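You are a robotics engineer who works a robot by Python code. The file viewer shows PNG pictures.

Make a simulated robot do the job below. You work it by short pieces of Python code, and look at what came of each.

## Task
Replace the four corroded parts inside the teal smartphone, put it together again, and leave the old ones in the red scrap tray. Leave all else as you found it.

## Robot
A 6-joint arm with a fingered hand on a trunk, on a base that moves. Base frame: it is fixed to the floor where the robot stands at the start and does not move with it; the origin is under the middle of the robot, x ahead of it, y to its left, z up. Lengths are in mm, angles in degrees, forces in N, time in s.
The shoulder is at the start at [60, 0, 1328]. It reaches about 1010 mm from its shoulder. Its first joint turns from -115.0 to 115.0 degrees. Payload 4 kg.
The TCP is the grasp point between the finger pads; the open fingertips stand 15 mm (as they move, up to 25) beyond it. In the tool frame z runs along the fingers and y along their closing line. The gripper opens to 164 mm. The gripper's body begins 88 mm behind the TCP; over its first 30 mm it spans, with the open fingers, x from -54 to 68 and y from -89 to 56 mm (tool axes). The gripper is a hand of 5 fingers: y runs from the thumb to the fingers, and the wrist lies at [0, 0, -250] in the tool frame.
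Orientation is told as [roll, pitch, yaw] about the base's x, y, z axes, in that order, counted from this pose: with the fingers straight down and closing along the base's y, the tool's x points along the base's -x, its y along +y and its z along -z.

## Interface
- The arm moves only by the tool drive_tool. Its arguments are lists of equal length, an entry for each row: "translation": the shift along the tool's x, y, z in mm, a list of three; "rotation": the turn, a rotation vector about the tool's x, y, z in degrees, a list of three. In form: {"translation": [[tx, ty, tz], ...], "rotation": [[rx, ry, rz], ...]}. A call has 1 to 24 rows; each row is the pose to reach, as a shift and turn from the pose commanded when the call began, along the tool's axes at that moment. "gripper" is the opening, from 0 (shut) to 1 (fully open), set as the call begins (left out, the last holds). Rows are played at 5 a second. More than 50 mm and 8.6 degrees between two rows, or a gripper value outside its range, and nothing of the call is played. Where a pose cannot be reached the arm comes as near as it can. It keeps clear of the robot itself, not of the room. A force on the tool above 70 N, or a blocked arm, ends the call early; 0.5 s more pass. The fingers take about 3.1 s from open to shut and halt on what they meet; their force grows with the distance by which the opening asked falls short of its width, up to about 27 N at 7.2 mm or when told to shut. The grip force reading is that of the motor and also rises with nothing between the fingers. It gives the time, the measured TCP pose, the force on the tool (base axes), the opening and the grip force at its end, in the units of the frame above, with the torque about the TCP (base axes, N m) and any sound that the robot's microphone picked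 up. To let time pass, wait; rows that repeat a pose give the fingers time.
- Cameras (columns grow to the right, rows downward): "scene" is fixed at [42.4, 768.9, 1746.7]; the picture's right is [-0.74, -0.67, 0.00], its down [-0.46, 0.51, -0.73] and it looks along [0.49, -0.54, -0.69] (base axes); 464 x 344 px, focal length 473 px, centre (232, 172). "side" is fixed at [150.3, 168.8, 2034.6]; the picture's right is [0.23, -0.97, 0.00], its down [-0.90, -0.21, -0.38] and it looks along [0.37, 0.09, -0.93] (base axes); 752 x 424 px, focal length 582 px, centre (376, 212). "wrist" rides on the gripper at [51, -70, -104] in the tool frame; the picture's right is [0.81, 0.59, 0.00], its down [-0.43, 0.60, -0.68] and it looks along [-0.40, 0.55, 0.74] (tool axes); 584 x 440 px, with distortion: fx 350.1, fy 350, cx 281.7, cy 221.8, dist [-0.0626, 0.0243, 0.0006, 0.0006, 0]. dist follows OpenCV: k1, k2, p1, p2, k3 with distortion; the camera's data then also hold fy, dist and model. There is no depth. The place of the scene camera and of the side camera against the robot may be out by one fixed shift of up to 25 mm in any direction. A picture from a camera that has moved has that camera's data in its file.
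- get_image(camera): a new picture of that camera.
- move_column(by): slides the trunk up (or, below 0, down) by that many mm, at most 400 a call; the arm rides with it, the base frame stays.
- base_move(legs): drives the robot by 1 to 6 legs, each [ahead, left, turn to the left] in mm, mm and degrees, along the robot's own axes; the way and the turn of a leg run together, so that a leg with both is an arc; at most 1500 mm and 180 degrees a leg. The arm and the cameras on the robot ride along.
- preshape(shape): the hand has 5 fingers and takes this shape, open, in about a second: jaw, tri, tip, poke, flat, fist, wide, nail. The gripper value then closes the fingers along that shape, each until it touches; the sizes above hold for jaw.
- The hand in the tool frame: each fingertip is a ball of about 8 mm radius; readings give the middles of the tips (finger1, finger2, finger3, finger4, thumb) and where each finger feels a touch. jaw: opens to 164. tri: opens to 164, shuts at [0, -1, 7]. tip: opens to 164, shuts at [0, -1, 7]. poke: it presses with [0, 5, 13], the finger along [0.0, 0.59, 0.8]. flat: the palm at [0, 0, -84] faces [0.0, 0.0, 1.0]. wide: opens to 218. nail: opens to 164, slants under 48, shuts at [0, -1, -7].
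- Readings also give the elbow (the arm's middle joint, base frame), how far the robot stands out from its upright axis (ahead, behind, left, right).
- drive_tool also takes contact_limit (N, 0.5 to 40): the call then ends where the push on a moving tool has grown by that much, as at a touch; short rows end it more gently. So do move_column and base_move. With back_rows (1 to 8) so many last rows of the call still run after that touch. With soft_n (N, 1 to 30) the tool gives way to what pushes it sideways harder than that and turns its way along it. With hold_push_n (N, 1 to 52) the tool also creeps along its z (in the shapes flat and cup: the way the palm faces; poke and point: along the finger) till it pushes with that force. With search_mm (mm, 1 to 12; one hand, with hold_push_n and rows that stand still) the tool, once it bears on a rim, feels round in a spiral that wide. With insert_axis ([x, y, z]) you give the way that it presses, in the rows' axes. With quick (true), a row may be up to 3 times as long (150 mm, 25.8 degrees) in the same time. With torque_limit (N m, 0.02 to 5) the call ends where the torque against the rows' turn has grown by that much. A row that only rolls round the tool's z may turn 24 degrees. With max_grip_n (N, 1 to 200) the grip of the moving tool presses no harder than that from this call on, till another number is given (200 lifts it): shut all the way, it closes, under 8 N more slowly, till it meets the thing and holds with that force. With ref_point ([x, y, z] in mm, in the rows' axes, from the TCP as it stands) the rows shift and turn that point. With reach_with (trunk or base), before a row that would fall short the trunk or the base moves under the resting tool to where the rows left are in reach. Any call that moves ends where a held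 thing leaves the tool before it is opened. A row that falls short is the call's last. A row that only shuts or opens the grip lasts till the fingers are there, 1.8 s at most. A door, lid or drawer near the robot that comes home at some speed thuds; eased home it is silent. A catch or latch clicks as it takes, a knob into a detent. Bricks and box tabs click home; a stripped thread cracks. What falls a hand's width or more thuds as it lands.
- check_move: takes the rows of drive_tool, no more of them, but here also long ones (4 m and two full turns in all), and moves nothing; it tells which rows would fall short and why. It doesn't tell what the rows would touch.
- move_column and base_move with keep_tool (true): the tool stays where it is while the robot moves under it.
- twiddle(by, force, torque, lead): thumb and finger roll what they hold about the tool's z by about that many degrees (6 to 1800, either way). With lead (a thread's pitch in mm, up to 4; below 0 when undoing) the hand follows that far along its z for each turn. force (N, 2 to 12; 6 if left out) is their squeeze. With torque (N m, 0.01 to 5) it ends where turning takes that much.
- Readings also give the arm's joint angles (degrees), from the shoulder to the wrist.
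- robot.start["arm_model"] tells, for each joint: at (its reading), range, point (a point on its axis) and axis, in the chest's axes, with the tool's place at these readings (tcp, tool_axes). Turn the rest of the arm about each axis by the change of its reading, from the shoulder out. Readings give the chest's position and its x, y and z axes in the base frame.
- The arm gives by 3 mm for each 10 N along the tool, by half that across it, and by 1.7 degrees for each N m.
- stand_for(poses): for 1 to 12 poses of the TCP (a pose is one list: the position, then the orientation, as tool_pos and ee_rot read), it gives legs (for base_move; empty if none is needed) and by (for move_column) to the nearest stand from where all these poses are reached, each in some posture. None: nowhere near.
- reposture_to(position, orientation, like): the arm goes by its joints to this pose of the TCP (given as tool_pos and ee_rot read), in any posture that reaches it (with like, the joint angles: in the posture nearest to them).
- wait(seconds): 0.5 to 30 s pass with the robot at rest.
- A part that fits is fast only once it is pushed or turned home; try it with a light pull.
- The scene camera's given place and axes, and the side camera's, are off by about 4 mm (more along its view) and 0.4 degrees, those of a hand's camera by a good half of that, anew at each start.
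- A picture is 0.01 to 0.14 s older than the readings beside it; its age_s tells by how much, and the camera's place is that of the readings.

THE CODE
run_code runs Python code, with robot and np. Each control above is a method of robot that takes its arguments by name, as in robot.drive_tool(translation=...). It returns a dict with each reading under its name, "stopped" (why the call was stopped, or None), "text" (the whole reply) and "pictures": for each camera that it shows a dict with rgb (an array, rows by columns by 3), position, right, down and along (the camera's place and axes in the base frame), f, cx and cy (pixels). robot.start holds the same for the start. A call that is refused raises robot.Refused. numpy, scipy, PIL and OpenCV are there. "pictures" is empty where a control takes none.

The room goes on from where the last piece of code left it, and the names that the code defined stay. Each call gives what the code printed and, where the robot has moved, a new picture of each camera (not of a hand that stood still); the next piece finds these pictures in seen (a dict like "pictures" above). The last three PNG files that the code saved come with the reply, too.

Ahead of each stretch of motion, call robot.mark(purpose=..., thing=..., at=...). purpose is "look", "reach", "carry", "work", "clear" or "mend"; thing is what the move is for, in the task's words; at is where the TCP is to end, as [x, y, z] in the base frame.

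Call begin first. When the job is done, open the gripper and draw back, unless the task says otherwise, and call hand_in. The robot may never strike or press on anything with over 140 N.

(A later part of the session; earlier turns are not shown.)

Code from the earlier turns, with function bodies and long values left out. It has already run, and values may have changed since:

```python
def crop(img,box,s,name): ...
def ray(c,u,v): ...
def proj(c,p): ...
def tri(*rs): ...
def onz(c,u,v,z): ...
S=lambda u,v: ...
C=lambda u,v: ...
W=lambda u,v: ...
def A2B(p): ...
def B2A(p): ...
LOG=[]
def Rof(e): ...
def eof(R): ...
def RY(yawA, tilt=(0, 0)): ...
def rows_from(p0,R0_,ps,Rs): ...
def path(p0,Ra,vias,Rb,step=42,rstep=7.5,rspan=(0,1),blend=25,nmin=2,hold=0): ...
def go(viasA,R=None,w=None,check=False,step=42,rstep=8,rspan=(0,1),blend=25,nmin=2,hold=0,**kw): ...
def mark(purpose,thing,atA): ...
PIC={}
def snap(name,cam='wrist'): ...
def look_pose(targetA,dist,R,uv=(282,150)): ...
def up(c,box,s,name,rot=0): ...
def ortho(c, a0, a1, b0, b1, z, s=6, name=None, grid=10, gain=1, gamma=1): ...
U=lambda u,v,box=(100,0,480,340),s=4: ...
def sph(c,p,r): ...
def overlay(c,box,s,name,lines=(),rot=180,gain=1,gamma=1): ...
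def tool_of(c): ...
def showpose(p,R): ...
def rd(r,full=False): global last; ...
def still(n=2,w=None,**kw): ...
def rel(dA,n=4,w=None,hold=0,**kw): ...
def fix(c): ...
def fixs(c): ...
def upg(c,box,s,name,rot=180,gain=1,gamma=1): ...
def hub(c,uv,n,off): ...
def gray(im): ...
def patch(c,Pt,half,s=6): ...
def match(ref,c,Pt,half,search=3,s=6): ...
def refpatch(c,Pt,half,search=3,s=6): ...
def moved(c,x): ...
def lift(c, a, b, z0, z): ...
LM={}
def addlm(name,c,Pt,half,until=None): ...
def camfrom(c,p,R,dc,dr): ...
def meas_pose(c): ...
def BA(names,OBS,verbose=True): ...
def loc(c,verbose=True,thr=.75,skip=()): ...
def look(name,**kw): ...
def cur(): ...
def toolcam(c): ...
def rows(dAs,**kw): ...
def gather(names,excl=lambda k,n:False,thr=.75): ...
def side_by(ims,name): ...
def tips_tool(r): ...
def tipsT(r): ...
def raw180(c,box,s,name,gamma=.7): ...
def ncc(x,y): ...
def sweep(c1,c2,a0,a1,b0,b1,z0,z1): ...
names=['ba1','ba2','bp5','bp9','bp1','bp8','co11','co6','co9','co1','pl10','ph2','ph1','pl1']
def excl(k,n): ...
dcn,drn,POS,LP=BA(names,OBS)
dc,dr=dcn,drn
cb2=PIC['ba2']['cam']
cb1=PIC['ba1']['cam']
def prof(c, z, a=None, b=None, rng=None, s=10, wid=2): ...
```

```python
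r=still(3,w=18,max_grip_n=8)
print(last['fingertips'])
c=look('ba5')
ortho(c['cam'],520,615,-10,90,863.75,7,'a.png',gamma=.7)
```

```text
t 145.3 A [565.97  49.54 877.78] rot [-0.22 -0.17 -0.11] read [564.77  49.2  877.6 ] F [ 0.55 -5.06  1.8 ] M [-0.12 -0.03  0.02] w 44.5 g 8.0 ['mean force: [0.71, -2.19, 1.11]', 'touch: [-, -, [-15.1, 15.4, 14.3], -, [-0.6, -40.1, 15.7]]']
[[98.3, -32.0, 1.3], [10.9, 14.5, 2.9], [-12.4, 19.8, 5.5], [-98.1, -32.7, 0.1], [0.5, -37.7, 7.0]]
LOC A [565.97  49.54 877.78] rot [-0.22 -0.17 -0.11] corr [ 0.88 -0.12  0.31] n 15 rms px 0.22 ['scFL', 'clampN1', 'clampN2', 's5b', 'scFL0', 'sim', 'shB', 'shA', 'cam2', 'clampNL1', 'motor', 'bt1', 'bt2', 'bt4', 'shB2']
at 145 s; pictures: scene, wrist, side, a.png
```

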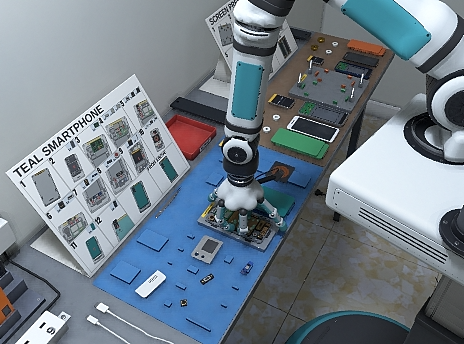

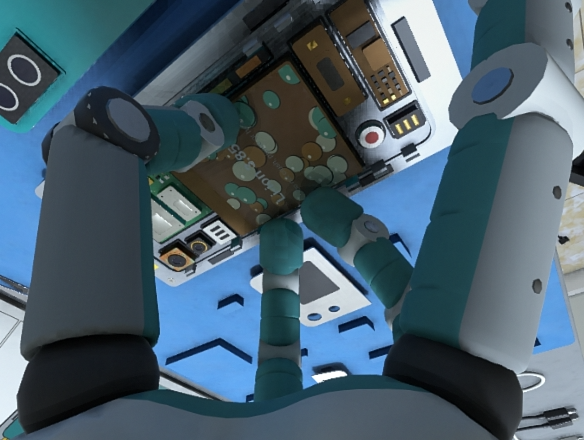

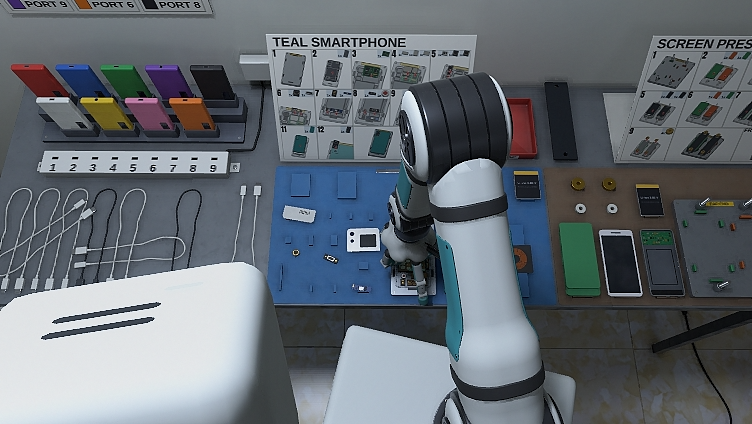

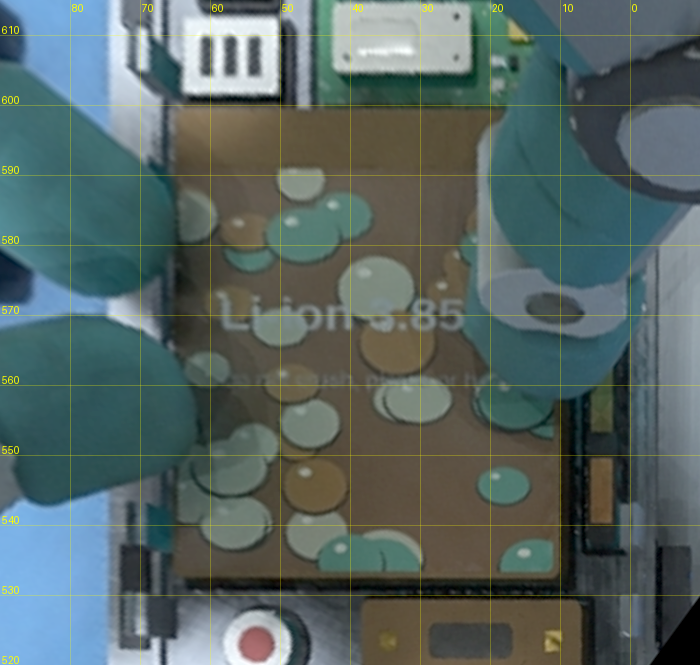

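```python
rd(robot.wait(seconds=0.5)); print(last['fingertips'])
c=look('ba6')
raw180(c,(180,140,400,340),5,'a.png',.7)
```

```text
t 145.8 A [565.97  49.57 877.78] rot [-0.22 -0.18 -0.11] read [564.77  49.2  877.6 ] F [ 1.2  -6.24  1.3 ] M [-0.12 -0.03  0.03] w 44.5 g 7.5 ['mean force: [2.24, -5.5, 1.07]', 'touch: [-, -, [-15.6, 16.2, 14.6], -, [0.0, -40.3, 15.8]]']
[[90.8, -28.7, 4.4], [10.9, 14.5, 2.9], [-12.4, 19.8, 5.5], [-92.7, -31.5, 3.0], [0.5, -37.7, 7.0]]
LOC A [565.96  49.57 877.81] rot [-0.21 -0.17 -0.11] corr [ 0.86 -0.08  0.34] n 14 rms px 0.09 ['scFL', 'clampN1', 'clampN2', 's5b', 'scFL0', 'sim', 'shB', 'shA', 'cam2', 'motor', 'bt1', 'bt2', 'bt4', 'shB2']
at 146 s; pictures: scene, wrist, side, a.png
```

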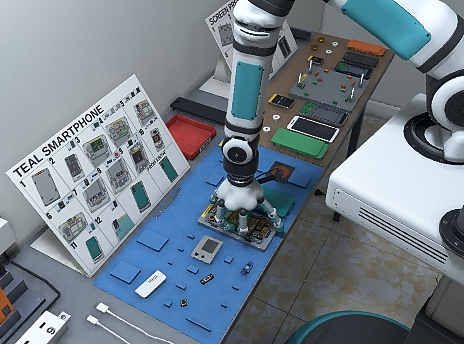

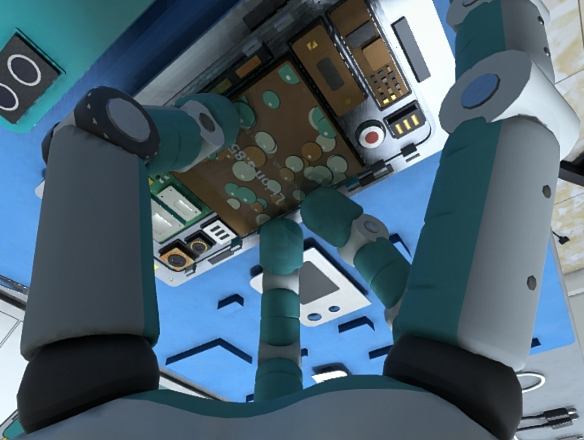

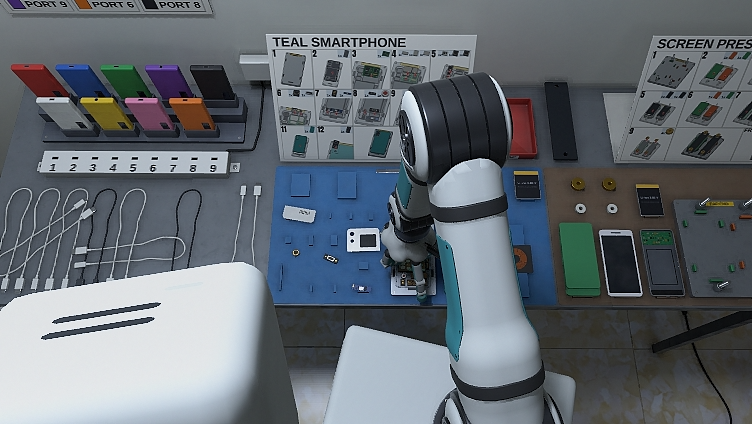

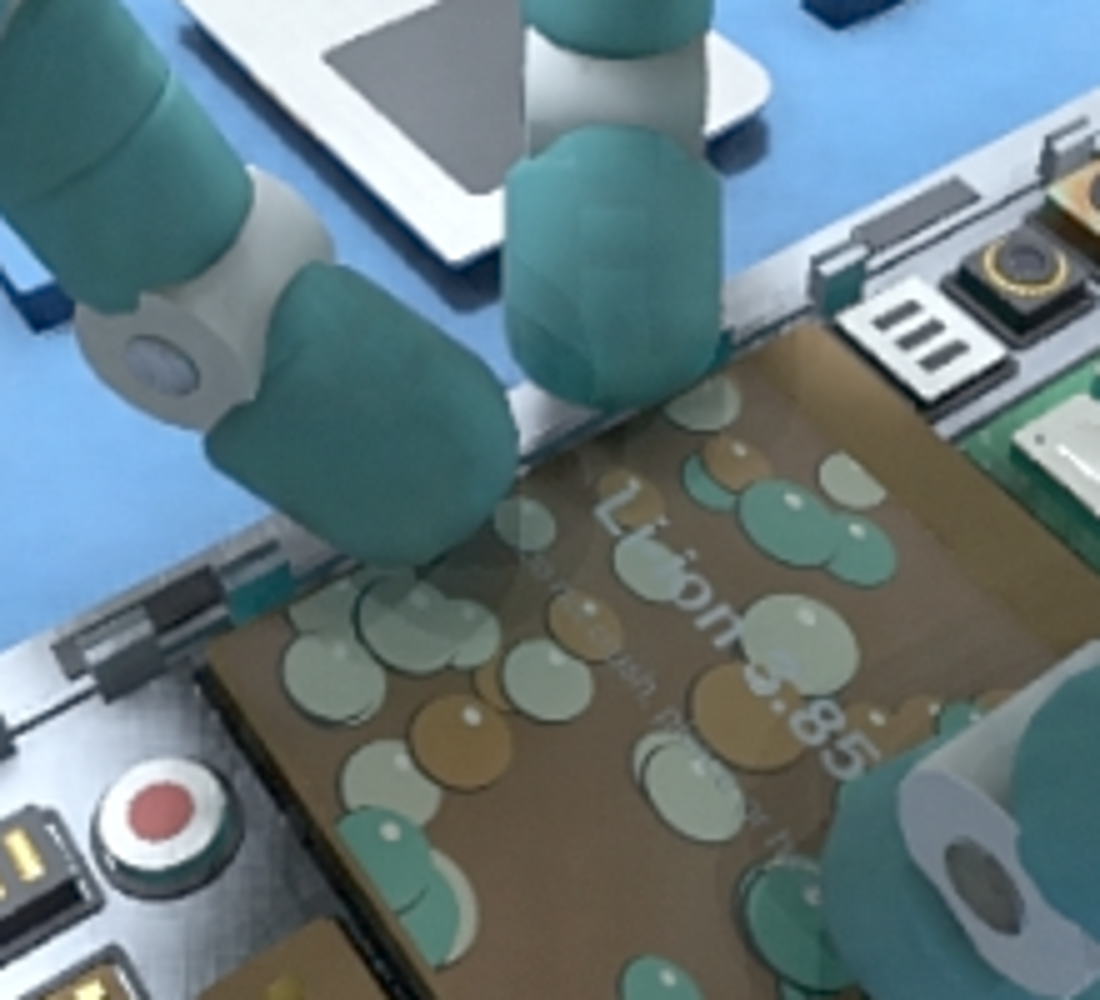

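```python
mark('mend','corroded battery',(566,51.5,877.2))
rd(robot.drive_tool(translation=[[0,0,0]]*3+[[-.1,-.2,.3],[-.2,-.45,.63]],rotation=[[0,0,0]]*3+[[.45,0,0],[.9,0,0]],gripper=70/164))
c=look('ba7'); print(last['fingertips'])
```

```text
t 148.3 A [566.18  50.95 877.04] rot [-0.62 -0.38 -0.14] read [564.7   50.24 876.8 ] F [-0.22  0.36  0.2 ] M [-0.01  0.03  0.01] w 70.7 g 0.1 []
LOC A [566.18  50.95 877.04] rot [-0.62 -0.38 -0.13] corr [ 0.58  0.07 -0.45] n 16 rms px 0.09 ['scFL', 'clampN1', 's5b', 'scFL0', 'sim', 'shB', 'shA', 'shA2', 'cam2', 'gold', 'motor', 'bt1', 'bt2', 'bt3', 'bt4', 'shB2']
[[109.9, -35.6, -8.1], [24.4, 34.9, 7.0], [-24.3, 34.3, 6.8], [-112.7, -37.0, -10.8], [-0.4, -43.2, 7.4]]
at 148 s; pictures: scene, wrist, side
```

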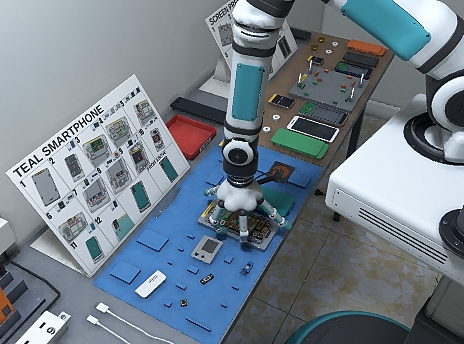

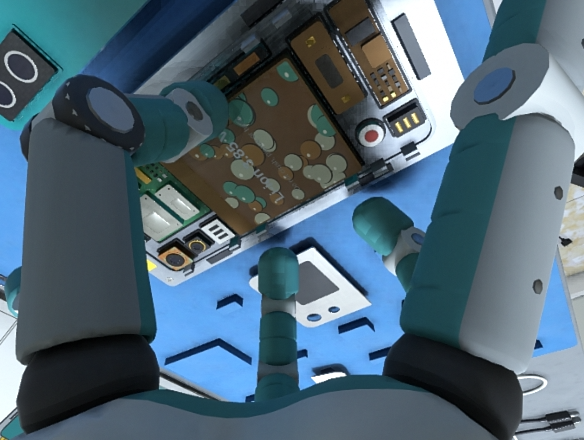

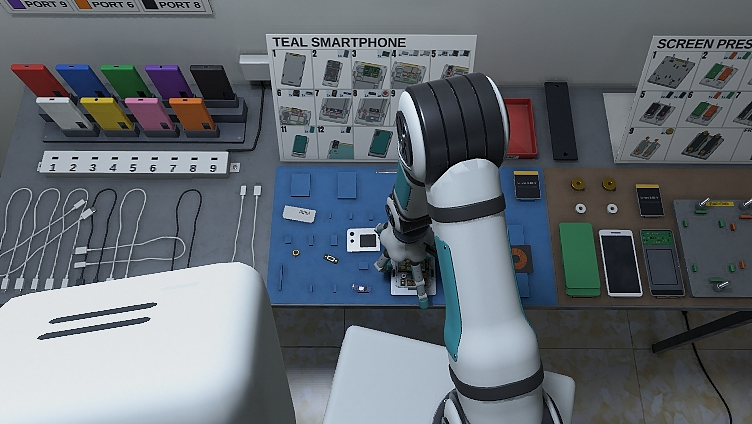

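```python
r=still(4,w=18,max_grip_n=1)
print(last['fingertips'])
```

```text
t 150.1 A [566.3   50.68 877.03] rot [-0.85 -0.18 -0.01] read [564.73  49.92 876.7 ] F [-0.7  -0.35  0.8 ] M [-0.01  0.01 -0.01] w 51.5 g 1.0 ['mean force: [-0.07, -0.87, 0.85]', 'touch: [-, -, [-19.7, 19.6, 12.5], -, [-1.3, -40.9, 14.7]]', 'stopped in row 3: the held thing left the tool; the commanded pose is now the measured one']
[[109.4, -36.3, -7.7], [16.8, 20.6, 5.1], [-15.9, 23.7, 5.7], [-109.4, -36.8, -7.4], [-0.6, -38.5, 7.3]]
at 151 s; pictures: scene, wrist, side
```

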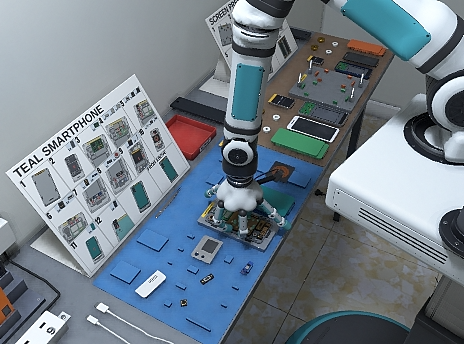

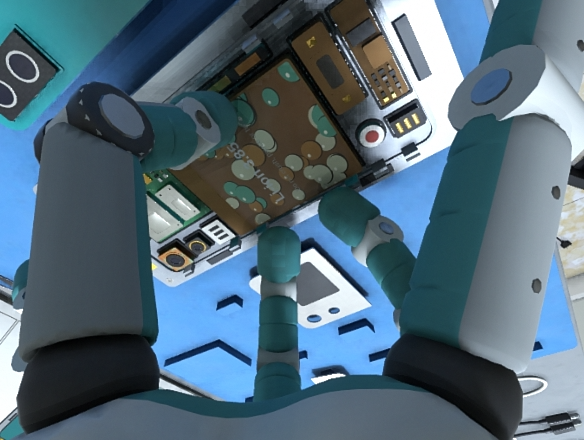

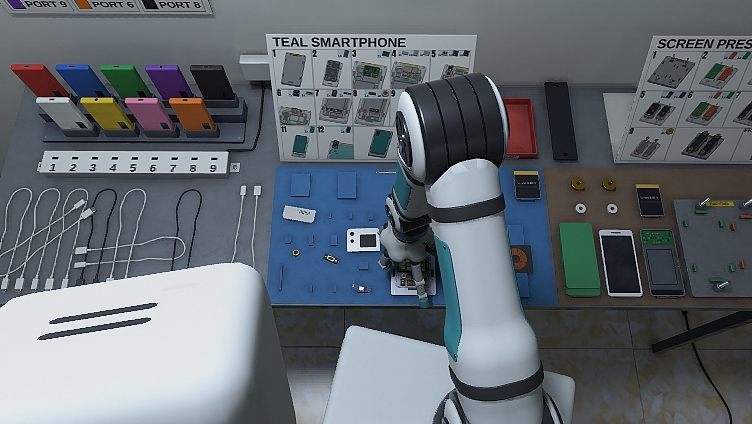

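```python
mark('mend','corroded battery',(565.1,55.7,877.3))
rows([(0,0,0),(0,0,0.3),(0,0,.5),(-.6,2.5,.5),(-1.2,5,.3)],w=77)
c=look('ba8'); print(last['fingertips'])
```

```text
t 154.8 A [565.62  56.03 877.01] rot [-0.88 -0.22 -0.03] read [564.97  56.14 876.8 ] F [ 0.71 -0.48  0.2 ] M [-0.01  0.02  0.01] w 77.2 g 0.0 []
LOC A [565.63  56.03 877.01] rot [-0.88 -0.21 -0.03] corr [ 0.57 -0.05 -0.17] n 15 rms px 0.11 ['scFL', 'clampL1', 'clampN1', 's5b', 'scFL0', 'sim', 'shB', 'shA', 'cam2', 'gold', 'motor', 'bt1', 'bt2', 'bt4', 'shB2']
[[108.3, -34.5, -6.9], [26.9, 37.1, 6.1], [-27.8, 37.4, 5.6], [-111.8, -37.3, -9.2], [1.0, -46.0, 7.4]]
at 155 s; pictures: scene, wrist, side
```

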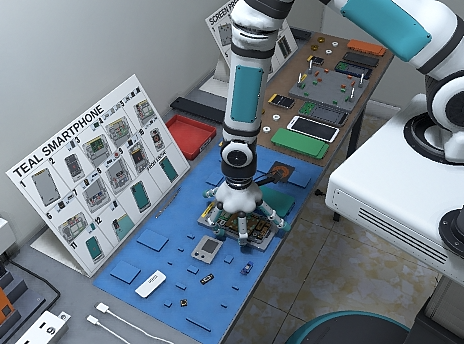

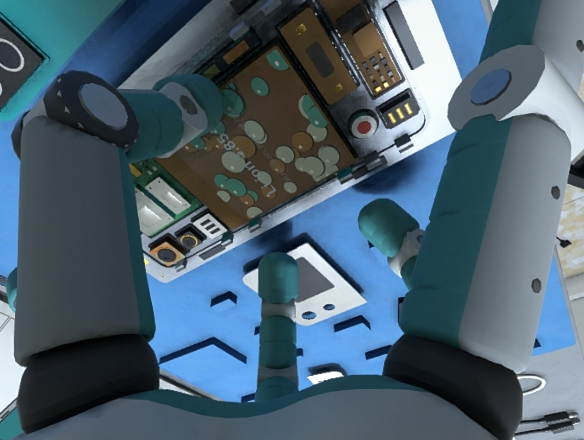

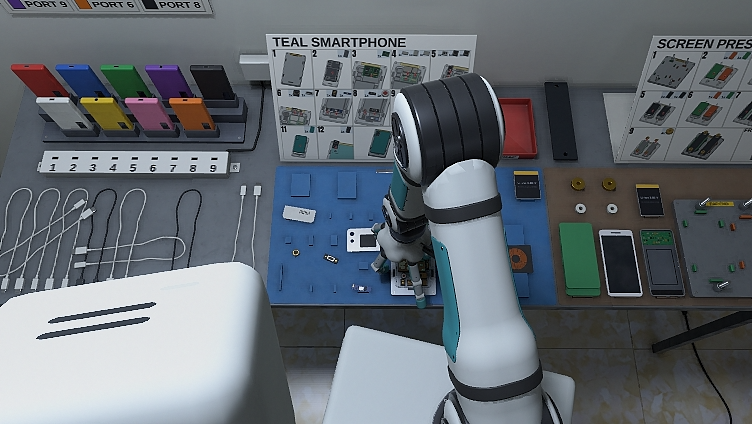

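```python
r=still(5,w=8,max_grip_n=1)
print(last['fingertips'])
```

```text
t 156.9 A [565.54  56.   877.18] rot [-0.85 -0.21 -0.03] read [564.85  56.06 877.  ] F [0.12 0.07 0.1 ] M [-0.03  0.06 -0.02] w 42.3 g 0.7 ['mean force: [-0.08, 0.02, 0.49]', 'touch: [-, [10.9, 9.3, 16.2], [-12.0, 10.0, 15.8], -, [-1.1, -46.0, 14.4]]']
[[107.9, -34.9, -7.2], [9.0, 13.9, 7.0], [-8.8, 13.6, 6.9], [-110.9, -35.1, -8.8], [0.0, -44.9, 7.0]]
at 157 s; pictures: scene, wrist, side
```

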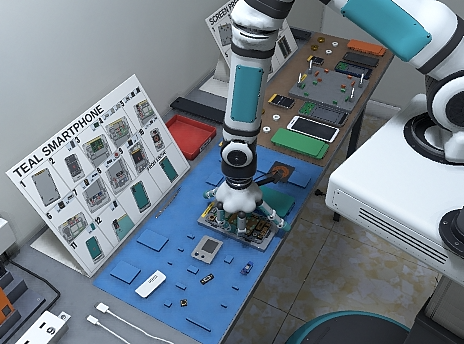

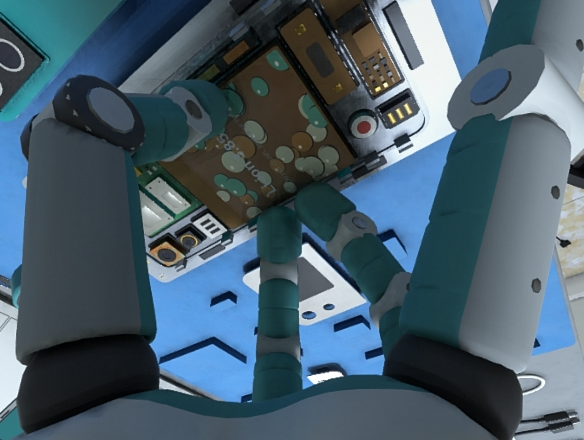

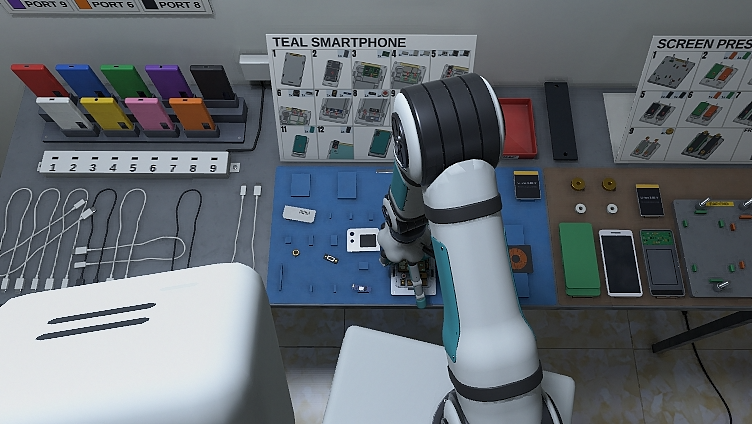

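```python
mark('work','corroded battery',(565.5,56,885))
r=still(3,w=8,max_grip_n=8)
print(last['fingertips'])
```

```text
t 158.0 A [565.56  55.91 877.  ] rot [-0.82 -0.23 -0.04] read [564.94  56.04 876.8 ] F [0.52 1.32 0.5 ] M [0.04 0.   0.01] w 42.7 g 7.8 ['mean force: [-0.43, 0.94, 0.25]', 'touch: [-, [9.8, 10.2, 15.3], [-11.5, 9.9, 14.8], -, [-0.8, -46.1, 15.5]]']
[[96.2, -31.7, 2.3], [8.3, 14.3, 7.2], [-8.5, 13.9, 6.8], [-101.3, -32.8, -1.7], [0.0, -44.9, 7.0]]
at 158 s; pictures: scene, wrist, side
```

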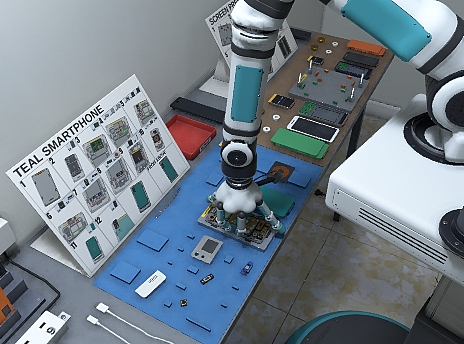

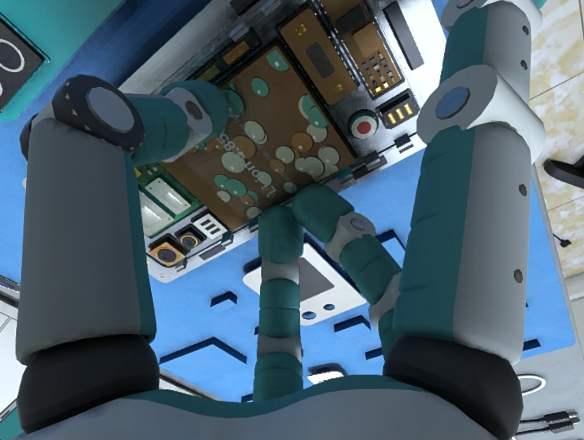

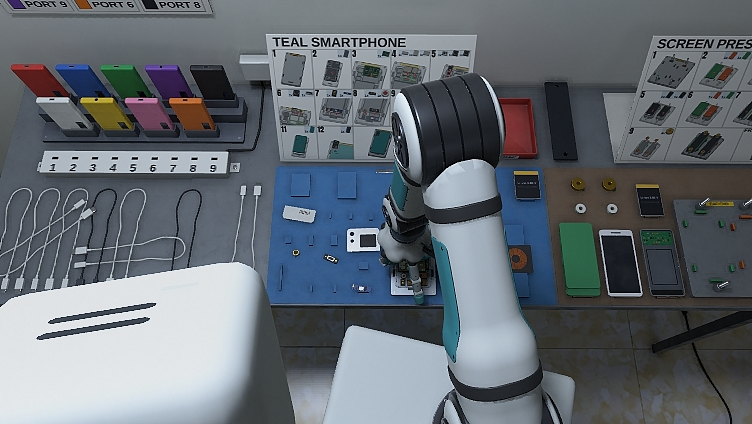

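```python
r=rel((0,0,1.5),n=4)
print(last['fingertips'])
```

```text
t 158.9 A [565.4   55.85 877.17] rot [-0.73 -0.27  0.11] read [564.73  55.99 877.  ] F [ 1.71  1.14 -1.  ] M [ 0.1  -0.06  0.04] w 42.8 g 7.9 ['touch: [-, [10.4, 9.3, 15.5], [-10.2, 10.9, 14.9], -, [-0.9, -45.8, 15.4]]']
[[94.9, -30.7, 3.8], [6.9, 13.9, 7.0], [-8.5, 13.9, 6.8], [-94.9, -31.1, 3.2], [0.0, -44.9, 7.0]]
at 159 s; pictures: scene, wrist, side
```

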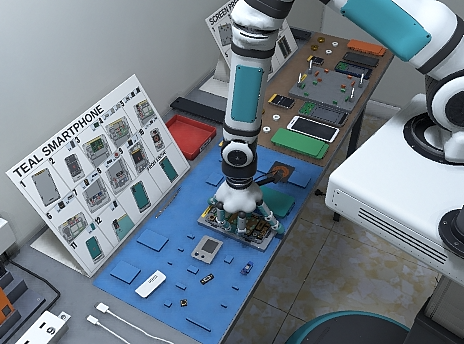

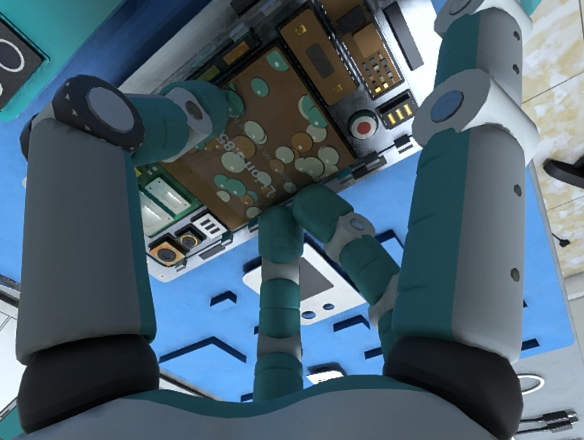

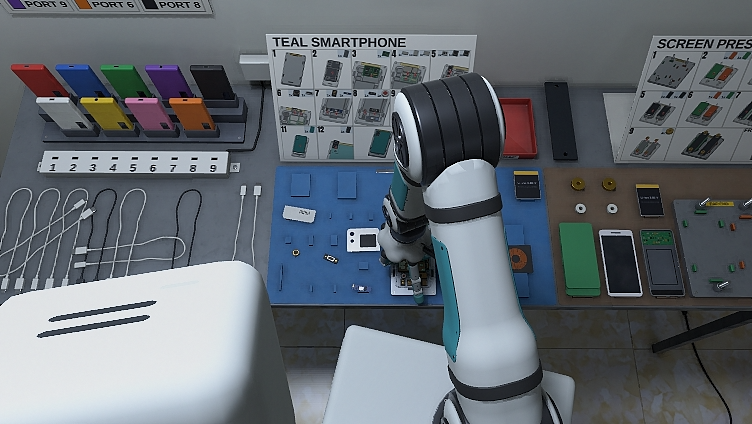

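```python
r=rel((0,0,2),n=5)
print(last['fingertips'])
```

```text
t 159.9 A [564.63  55.5  879.15] rot [-0.8  -0.23 -0.06] read [564.11  55.11 878.3 ] F [ 0.57  1.1  -0.3 ] M [-0.01  0.   -0.01] w 33.4 g 7.9 ['stopped in row 3: the held thing left the tool; the commanded pose is now the measured one']
[[94.9, -30.7, 3.8], [6.2, 5.8, 4.4], [-7.1, 4.9, 3.6], [-94.9, -31.1, 3.2], [0.4, -31.5, 4.5]]
at 161 s; pictures: scene, wrist, side
```

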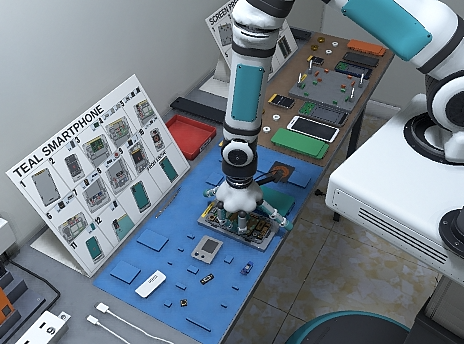

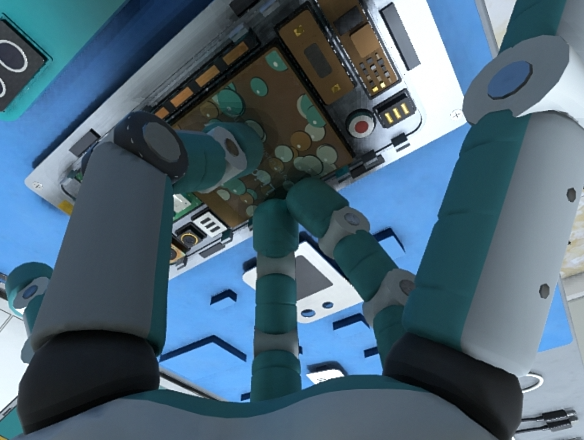

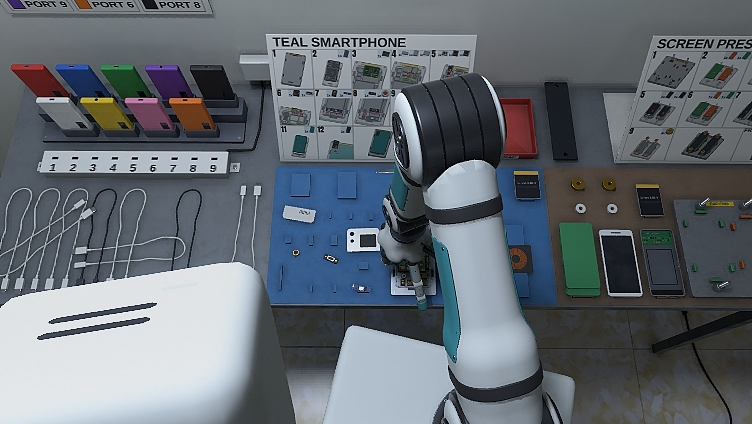

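```python
c=look('ba9',skip=('bt1','bt2','bt3','bt4'))
for n in ['bt1','bt2','bt3','bt4']:
    m=match(LM[n]['ref'],c['cam'],LM[n]['P'],LM[n]['half'])
    if m: print(n,round(m[0],2),(B2A(onz(c['cam'],*m[1],LM[n]['P'][2]))-LM[n]['P']).round(2))
ortho(c['cam'],520,615,-10,90,863.75,7,'a.png',gamma=.7)
known=('time','tool_pos','ee_rot','force:','moment','width','grasp_force','shape','fingertips','joint','elbow','trunk travel','robot x','stands out','chest','mean force')
for r in LOG:
    ex=[l for l in r['text'].split('\n') if not l.startswith(known)]
    if ex: print(r['time'],B2A(r['tool_pos']).round(1),B2A(r['force']).round(1),r['grasp_force'],ex)
```

```text
LOC A [564.67  55.54 879.13] rot [-0.8  -0.23 -0.06] corr [-0.05 -0.25  0.27] n 6 rms px 0.27 ['clampL1', 'clampN1', 's5b', 'sim', 'clampNL1', 'motor']
bt1 0.6 [-0.12  0.04  0.  ]
bt2 0.14 [2.46 1.67 0.  ]
bt3 0.93 [-0.09 -0.04  0.  ]
14.4 [581.2  42.2 867.5] [0.6 0.2 2.1] 14.0 ['touch: [-, [32.4, 40.2, 14.5], [-32.8, 39.2, 15.3], -, [-0.2, -46.7, 8.0]]']
16.4 [579.6  42.3 877.8] [ 0.1 -0.8 -6.3] 14.3 ['touch: [-, [25.1, 31.6, 13.7], [-24.6, 30.2, 13.5], -, [-3.7, -44.4, 14.8]]']
20.4 [579.4  41.5 867.5] [0.3 2.9 3.2] 0.1 ['touch: [-, [30.8, 39.0, 14.1], [-30.8, 39.4, 13.6], -, [0.0, -54.6, 12.7]]']
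22.2 [578.8  40.6 868.4] [-0.7  6.6 -3.7] 27.0 ['touch: [-, [26.9, 39.9, 14.9], [-26.9, 39.5, 15.1], -, [-0.3, -50.9, 11.7]]']
24.0 [579.9  41.8 869.7] [ 0.2  3.8 -0.1] 3.6 ['touch: [-, [30.8, 40.7, 15.6], [-31.1, 38.2, 14.7], -, -]', 'stopped in row 6: the held thing left the tool; the commanded pose is now the measured one']
29.1 [579.8  40.  871.2] [-0.8  4.9  0.3] 5.7 ['touch: [-, [26.8, 32.1, 5.9], [-25.8, 32.7, 6.4], -, [-0.2, -42.9, 5.5]]']
30.2 [579.1  41.2 870.1] [-0.9  3.   3.1] 3.8 ['touch: [-, [26.5, 32.1, 8.1], [-25.0, 32.1, 6.9], -, [0.3, -44.0, 6.1]]']
31.3 [579.   41.2 869.7] [-0.7  2.3  2.4] 27.0 ['touch: [-, [23.2, 32.7, 6.9], [-23.7, 31.7, 5.9], -, [-0.1, -44.1, 6.0]]']
32.2 [579.   41.1 870.2] [ 0.3  4.8 -0.4] 26.7 ['touch: [-, [23.8, 32.3, 6.2], [-23.6, 32.1, 6.2], -, [0.5, -44.1, 5.9]]']
33.2 [578.   41.2 874.7] [ 0.6  3.9 -0.5] 27.1 ['touch: [[82.1, -28.7, 3.9], [23.7, 31.9, 6.1], [-23.9, 32.3, 5.6], -, [0.2, -43.8, 6.3]]', 'heard: pop']
35.7 [567.1 -71.4 871.3] [ 0.6 -0.1  0.3] 27.1 ['touch: [-, [23.8, 30.3, 5.6], [-24.5, 30.1, 5.6], -, [0.1, -46.4, 6.0]]']
37.4 [566.  -68.7 861.7] [ 1.1 -0.3  0.1] 26.4 ['touch: [-, [24.6, 28.9, 6.2], [-25.8, 29.0, 5.7], -, [-0.3, -47.0, 5.8]]', "stopped in row 6: the force on the tool changed by as much as was asked; the commanded pose now lies on the row's line, as far along as the tool got"]
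53.1 [634.3  32.4 880.1] [-0.4  0.3  1.8] 0.0 ['touch: [-, -, -, -, [-0.2, -32.4, 13.6]]', "stopped in row 9: the force on the tool changed by as much as was asked; the commanded pose now lies on the row's line, as far along as the tool got"]
55.4 [632.3  33.1 878.2] [-3.  -1.1  0.9] 11.8 ['touch: [-, [18.2, 20.4, 14.6], [-17.2, 21.0, 14.7], -, [-3.4, -31.0, 15.0]]']
57.0 [631.7  33.6 883.7] [0.5 0.8 0.5] 0.0 ['heard: pop', 'stopped in row 6: the held thing left the tool; the commanded pose is now the measured one']
61.8 [631.7  33.5 880.7] [ 0.2 -0.1  0.1] 0.1 ["stopped in row 5: the force on the tool changed by as much as was asked; the commanded pose now lies on the row's line, as far along as the tool got"]
64.6 [634.   34.7 881.1] [1.5 0.1 3. ] 3.5 ['touch: [-, [14.7, 17.9, 15.9], [-15.8, 16.0, 17.2], -, [-2.4, -33.8, 14.8]]']
66.4 [631.   33.7 887.2] [0.5 0.8 0.7] 2.8 ['touch: [-, [15.6, 17.4, 16.4], [-15.5, 15.5, 15.2], -, [-3.6, -35.4, 14.6]]']
69.3 [615.8 139.6 872. ] [-0.1 -0.5 -0.3] 3.5 ['touch: [-, [15.0, 18.1, 14.8], [-14.0, 15.3, 14.7], -, [-3.4, -35.1, 14.9]]']
70.7 [615.3 140.1 870.2] [-0.8  0.2  1.2] 3.5 ['touch: [-, [14.7, 18.7, 15.7], [-14.6, 15.5, 15.8], [-101.2, -33.0, 6.7], [-2.5, -35.1, 15.2]]', "stopped in row 4: the force on the tool changed by as much as was asked; the commanded pose now lies on the row's line, as far along as the tool got"]
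72.2 [616.1 141.3 865.8] [-0.2  0.6 -0.2] 3.7 ['touch: [-, [15.5, 16.8, 16.9], [-14.0, 15.1, 13.6], -, [-2.1, -35.8, 14.9]]', "stopped in row 5: the force on the tool changed by as much as was asked; the commanded pose now lies on the row's line, as far along as the tool got"]
72.7 [616.  141.2 865.7] [0.5 0.4 4. ] 3.3 ['touch: [-, [13.6, 17.6, 16.4], [-14.0, 15.5, 15.2], [-100.2, -33.2, 5.6], [-2.7, -35.9, 15.0]]']
79.8 [567.   49.  878.5] [-0.8  0.4  0.5] 0.1 ['touch: [-, -, -, -, [-0.2, -50.2, 13.5]]']
83.1 [566.7  50.4 880.9] [-2.4  1.   4.8] 5.8 ['touch: [-, [16.3, 20.4, 15.8], -, -, [-4.3, -50.5, 15.7]]']
84.1 [566.7  50.4 880.9] [-1.7  1.2  4.7] 6.0 ['touch: [-, [15.7, 19.7, 16.6], -, -, [-3.6, -50.9, 15.4]]']
93.3 [567.7  56.6 872.9] [0.5 3.  0. ] 7.9 ['touch: [-, [15.8, 14.8, 13.8], [-14.9, 15.4, 13.3], -, [0.4, -57.1, 7.3]]']
94.8 [566.3  57.5 876.3] [-1.7  1.   3.6] 6.1 ['touch: [-, [10.7, 12.8, 14.3], [-13.8, 12.5, 12.9], -, [-0.4, -57.7, 12.4]]']
95.8 [567.2  56.4 878.6] [-1.2  5.1  2.4] 8.1 ['touch: [-, [10.6, 13.3, 13.5], [-11.8, 13.9, 12.9], -, [-3.3, -56.5, 13.5]]']
96.7 [567.1  58.5 877.6] [-0.5  0.7 -0.9] 8.2 ['touch: [-, [11.1, 11.7, 13.9], [-12.8, 12.1, 14.3], -, [-3.1, -56.1, 14.0]]']
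97.8 [568.4  57.8 879.5] [-1.5  0.1 -0.6] 6.0 ['touch: [-, [10.7, 11.7, 14.4], [-10.0, 11.7, 13.3], -, [-4.8, -59.0, 13.4]]', 'heard: pop']
101.4 [ 566.2 -162.2  869.9] [ 1.  -0.4 -0.4] 5.2 ['touch: [-, [8.7, 9.5, 12.6], [-9.2, 10.1, 13.6], -, [-4.7, -59.5, 14.6]]']
103.3 [ 565.9 -163.3  863.3] [-0.5 -0.3  0.5] 6.2 ['touch: [-, [9.3, 10.1, 13.1], [-9.6, 9.3, 13.3], -, [-3.1, -59.1, 14.0]]', "stopped in row 7: the force on the tool changed by as much as was asked; the commanded pose now lies on the row's line, as far along as the tool got"]
113.3 [521.4  34.6 879.4] [-0.2  0.4  1.5] 0.0 ['touch: [-, -, -, -, [0.7, -12.0, 14.6]]', 'heard: pop', 'stopped in row 5: the held thing left the tool; the commanded pose is now the measured one']
122.2 [513.9  36.1 862.5] [ 0.5 -0.2  0.6] 0.1 ['touch: [-, -, [-16.8, 18.6, 0.9], -, -]']
124.9 [515.8  35.7 864.3] [0.1 0.1 0.2] 2.2 ['touch: [-, [14.4, 11.5, -0.2], [-13.6, 12.6, 0.8], -, [-0.2, -17.8, 0.4]]']
126.4 [515.4  35.1 877. ] [ 0.3 -0.7 -0.3] 1.9 ['touch: [-, [13.9, 11.9, -0.1], [-14.0, 10.6, -0.1], -, [-0.2, -18.1, 0.5]]']
130.9 [665.3 288.6 857.3] [ 0.4  0.2 -0.4] 2.2 ['touch: [-, -, [-14.1, 11.0, 0.2], -, [-0.5, -16.6, -1.3]]']
132.2 [667.7 288.  849.3] [-0.3  0.5  1.4] 2.3 ['touch: [-, -, [-13.7, 10.3, 0.0], -, [-0.7, -16.9, -1.4]]']
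145.3 [564.8  49.2 877.6] [ 0.6 -5.1  1.8] 8.0 ['touch: [-, -, [-15.1, 15.4, 14.3], -, [-0.6, -40.1, 15.7]]']
145.8 [564.8  49.2 877.6] [ 1.2 -6.2  1.3] 7.5 ['touch: [-, -, [-15.6, 16.2, 14.6], -, [0.0, -40.3, 15.8]]']
150.1 [564.7  49.9 876.7] [-0.7 -0.3  0.8] 1.0 ['touch: [-, -, [-19.7, 19.6, 12.5], -, [-1.3, -40.9, 14.7]]', 'stopped in row 3: the held thing left the tool; the commanded pose is now the measured one']
156.9 [564.8  56.1 877. ] [0.1 0.1 0.1] 0.7 ['touch: [-, [10.9, 9.3, 16.2], [-12.0, 10.0, 15.8], -, [-1.1, -46.0, 14.4]]']
158.0 [564.9  56.  876.8] [0.5 1.3 0.5] 7.8 ['touch: [-, [9.8, 10.2, 15.3], [-11.5, 9.9, 14.8], -, [-0.8, -46.1, 15.5]]']
158.9 [564.7  56.  877. ] [ 1.7  1.1 -1. ] 7.9 ['touch: [-, [10.4, 9.3, 15.5], [-10.2, 10.9, 14.9], -, [-0.9, -45.8, 15.4]]']
159.9 [564.1  55.1 878.3] [ 0.6  1.1 -0.3] 7.9 ['stopped in row 3: the held thing left the tool; the commanded pose is now the measured one']
at 161 s; pictures: a.png
```

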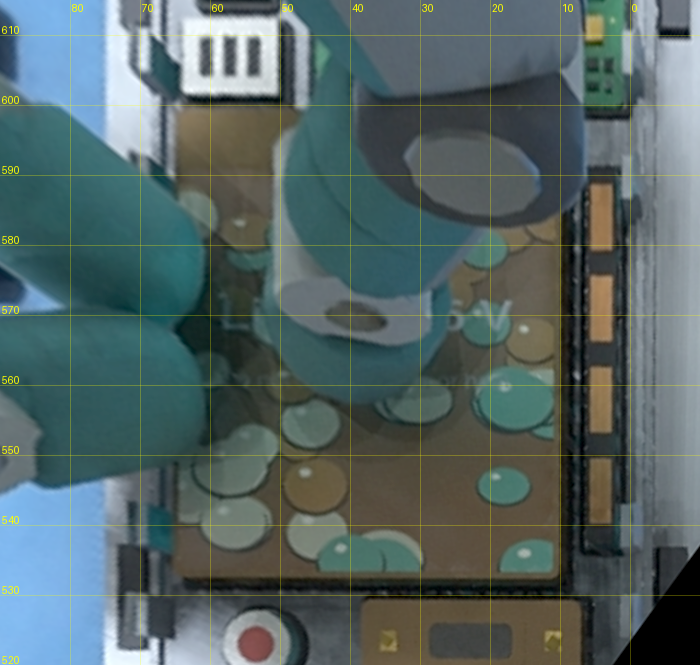

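```python
mark('mend','corroded battery',(565.5,56,877.1))
rows([(0,0,1),(0.3,0.2,1),(0.6,.4,1),(0.9,.5,1),(0.9,.5,1),(0.9,.5,1),(.9,.5,0),(.9,.5,-1),(.9,.5,-2)],w=77)
c=look('ba10'); print(last['fingertips'])
```

```text
t 164.3 A [565.01  56.31 877.6 ] rot [-0.83 -0.18 -0.03] read [563.81  57.33 876.8 ] F [1.09 0.26 0.6 ] M [-0.01  0.    0.01] w 77.3 g 0.1 []
LOC A [565.01  56.31 877.6 ] rot [-0.83 -0.17 -0.03] corr [ 0.84 -1.18 -0.27] n 14 rms px 0.07 ['scFL', 'clampN1', 's5b', 'scFL0', 'sim', 'shB', 'shA', 'cam2', 'gold', 'motor', 'bt1', 'bt2', 'bt4', 'shB2']
[[111.0, -35.4, -9.1], [27.4, 37.8, 5.4], [-26.6, 37.9, 5.1], [-110.7, -35.6, -8.9], [-0.4, -45.9, 6.5]]
at 164 s; pictures: scene, wrist, side
```

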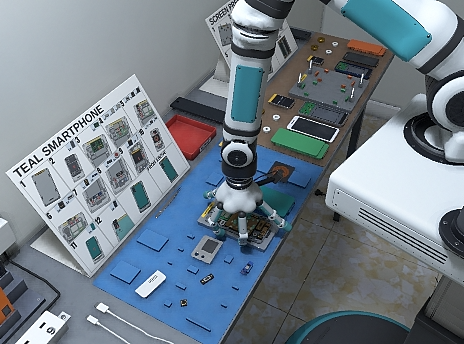

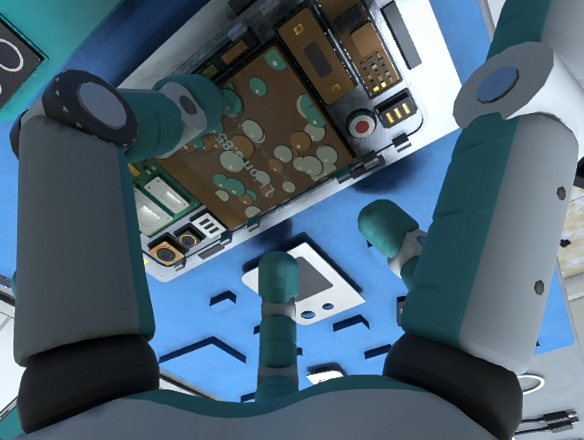

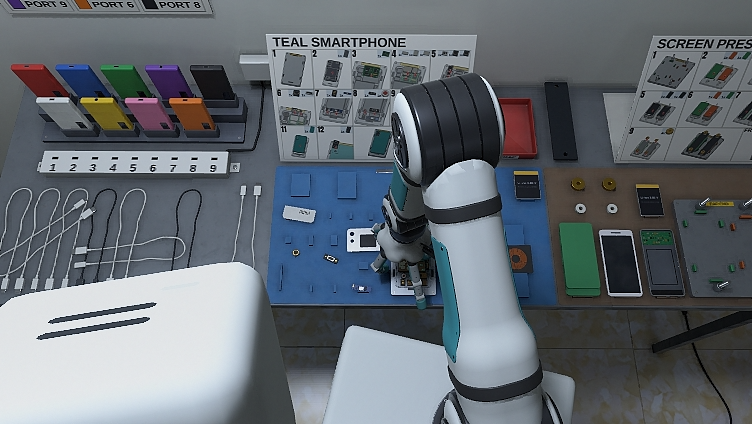

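```python
rows([(0.8,-.2,-.6)]*8,w=8,max_grip_n=1)
print(last['fingertips'])
```

```text
t 166.2 A [565.77  55.19 877.11] rot [-0.91 -0.18 -0.06] read [564.39  55.86 877.7 ] F [-0.49 -1.63 -0.5 ] M [-0.05 -0.01 -0.01] w 45.7 g 0.7 ['mean force: [0.11, -1.4, 0.91]', 'touch: [-, -, -, -, [-0.1, -44.9, 15.2]]']
[[110.8, -36.0, -8.1], [10.5, 15.5, 6.1], [-10.9, 14.7, 5.8], [-107.4, -35.2, -5.2], [-0.1, -42.7, 7.7]]
at 167 s; pictures: scene, wrist, side
```

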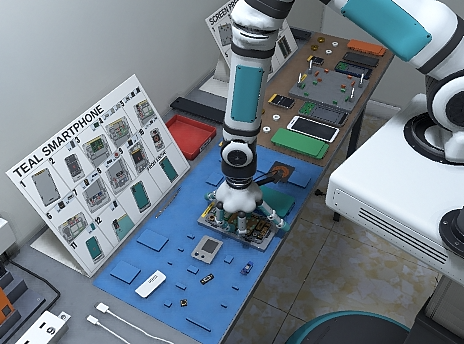

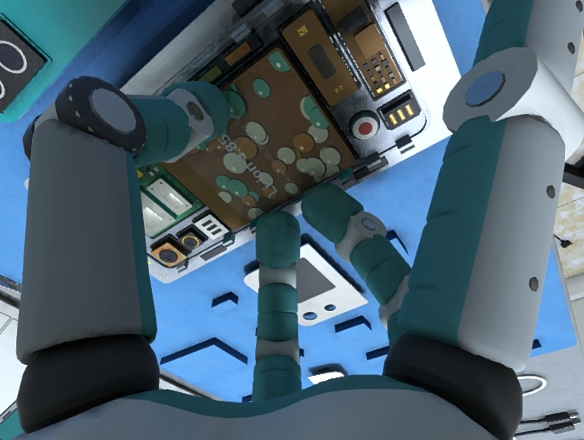

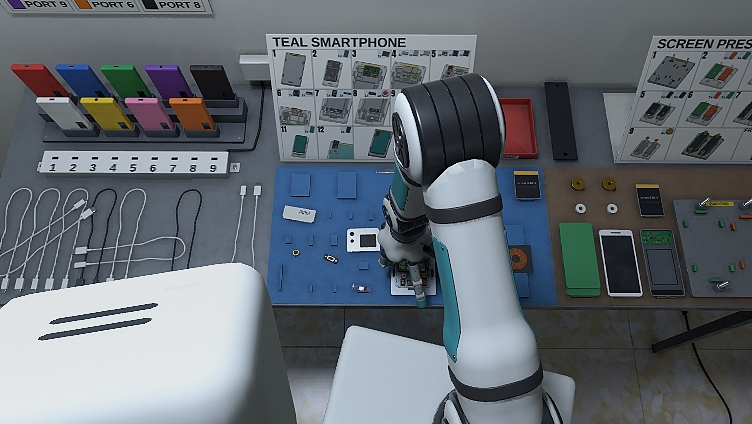

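```python
mark('work','corroded battery',(565.5,55.5,885))
r=still(3,w=0,max_grip_n=18)
print(last['fingertips'])
```

```text
t 169.1 A [565.82  55.08 877.07] rot [-0.92 -0.17 -0.08] read [564.46  55.74 877.7 ] F [ 0.13 -2.91  0.5 ] M [-0.05  0.05 -0.01] w 44.2 g 18.1 ['mean force: [-0.25, -2.66, 0.57]', 'touch: [-, [8.9, 11.3, 13.9], [-10.5, 11.2, 13.6], -, [0.0, -45.3, 15.4]]']
[[94.5, -31.2, 1.5], [7.9, 14.8, 5.2], [-8.8, 14.0, 5.8], [-94.8, -30.1, 2.4], [-0.1, -42.7, 7.7]]
at 169 s; pictures: scene, wrist, side
```

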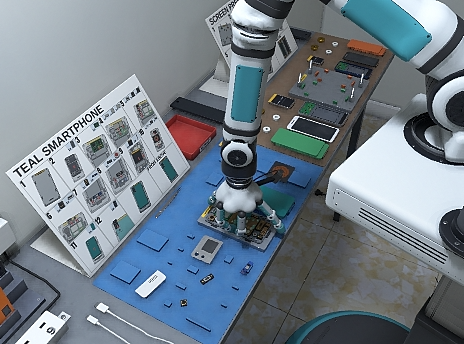

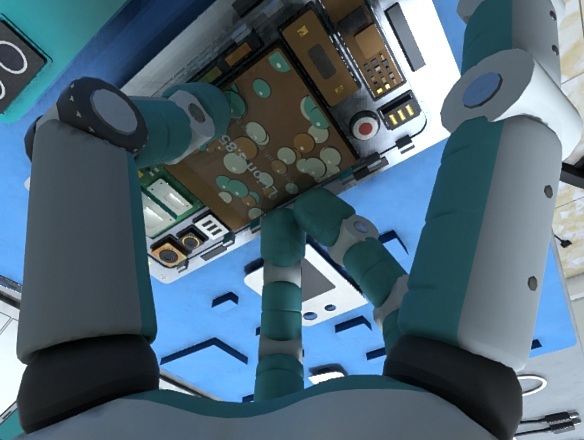

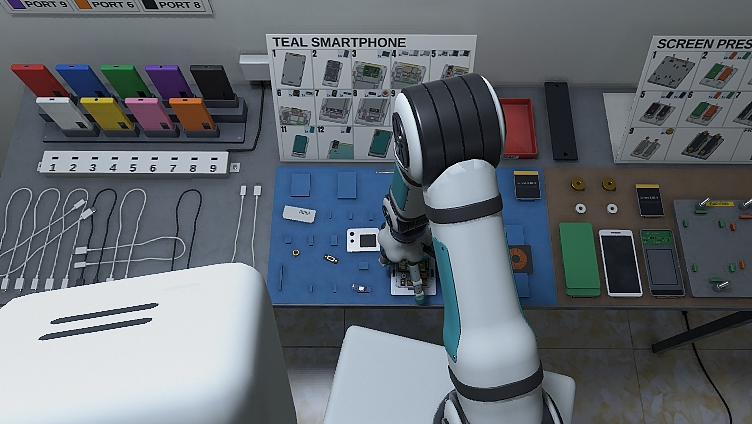

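```python
r=rel((0,-1.6,0),n=2)
print(last['fingertips'])
```

```text
t 169.8 A [565.77  54.62 877.05] rot [-0.81 -0.26 -0.04] read [565.8   55.32 877.5 ] F [-0.47  0.62  0.9 ] M [ 0.1   0.05 -0.02] w 44.5 g 17.7 ['touch: [-, [9.2, 11.3, 13.9], [-9.5, 11.1, 13.9], -, [0.1, -45.2, 15.2]]']
[[91.1, -29.1, 5.1], [7.9, 14.8, 5.2], [-8.8, 14.0, 5.8], [-91.9, -30.0, 3.3], [0.1, -42.0, 6.7]]
at 170 s; pictures: scene, wrist, side
```

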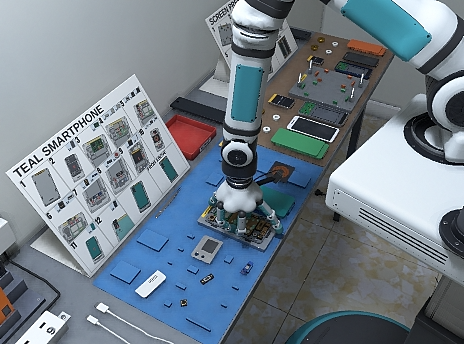

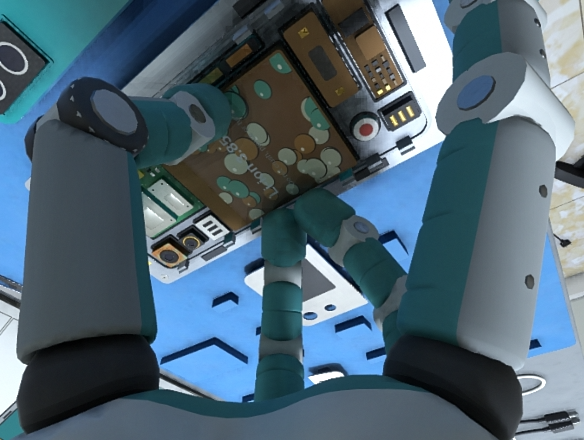

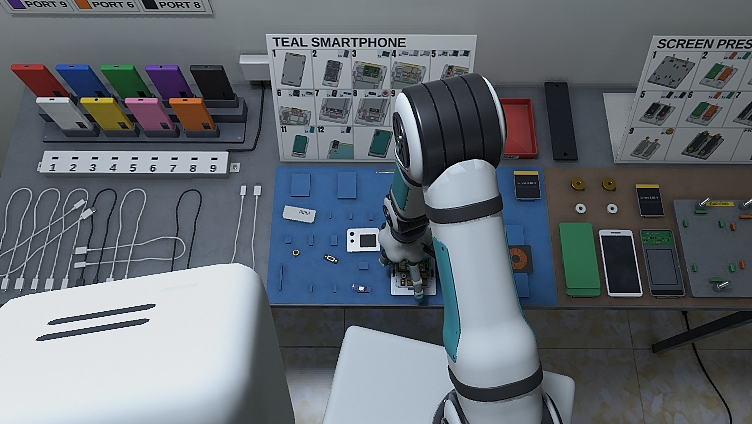

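```python
r=rel((0,0,5),n=4)
print(last['fingertips'])
```

```text
t 170.9 A [566.13  53.75 881.71] rot [-0.79 -0.2  -0.02] read [566.58  53.39 880.4 ] F [ 0.09  0.39 -0.3 ] M [ 0.01 -0.01  0.  ] w 44.6 g 18.2 ['touch: [-, [8.3, 11.7, 12.7], [-7.3, 12.8, 12.9], -, [0.8, -43.7, 15.6]]', 'heard: pop']
[[89.1, -29.4, 5.3], [7.9, 14.8, 5.2], [-6.9, 16.6, 5.2], [-91.0, -30.3, 4.9], [0.1, -42.0, 6.7]]
at 171 s; pictures: scene, wrist, side
```

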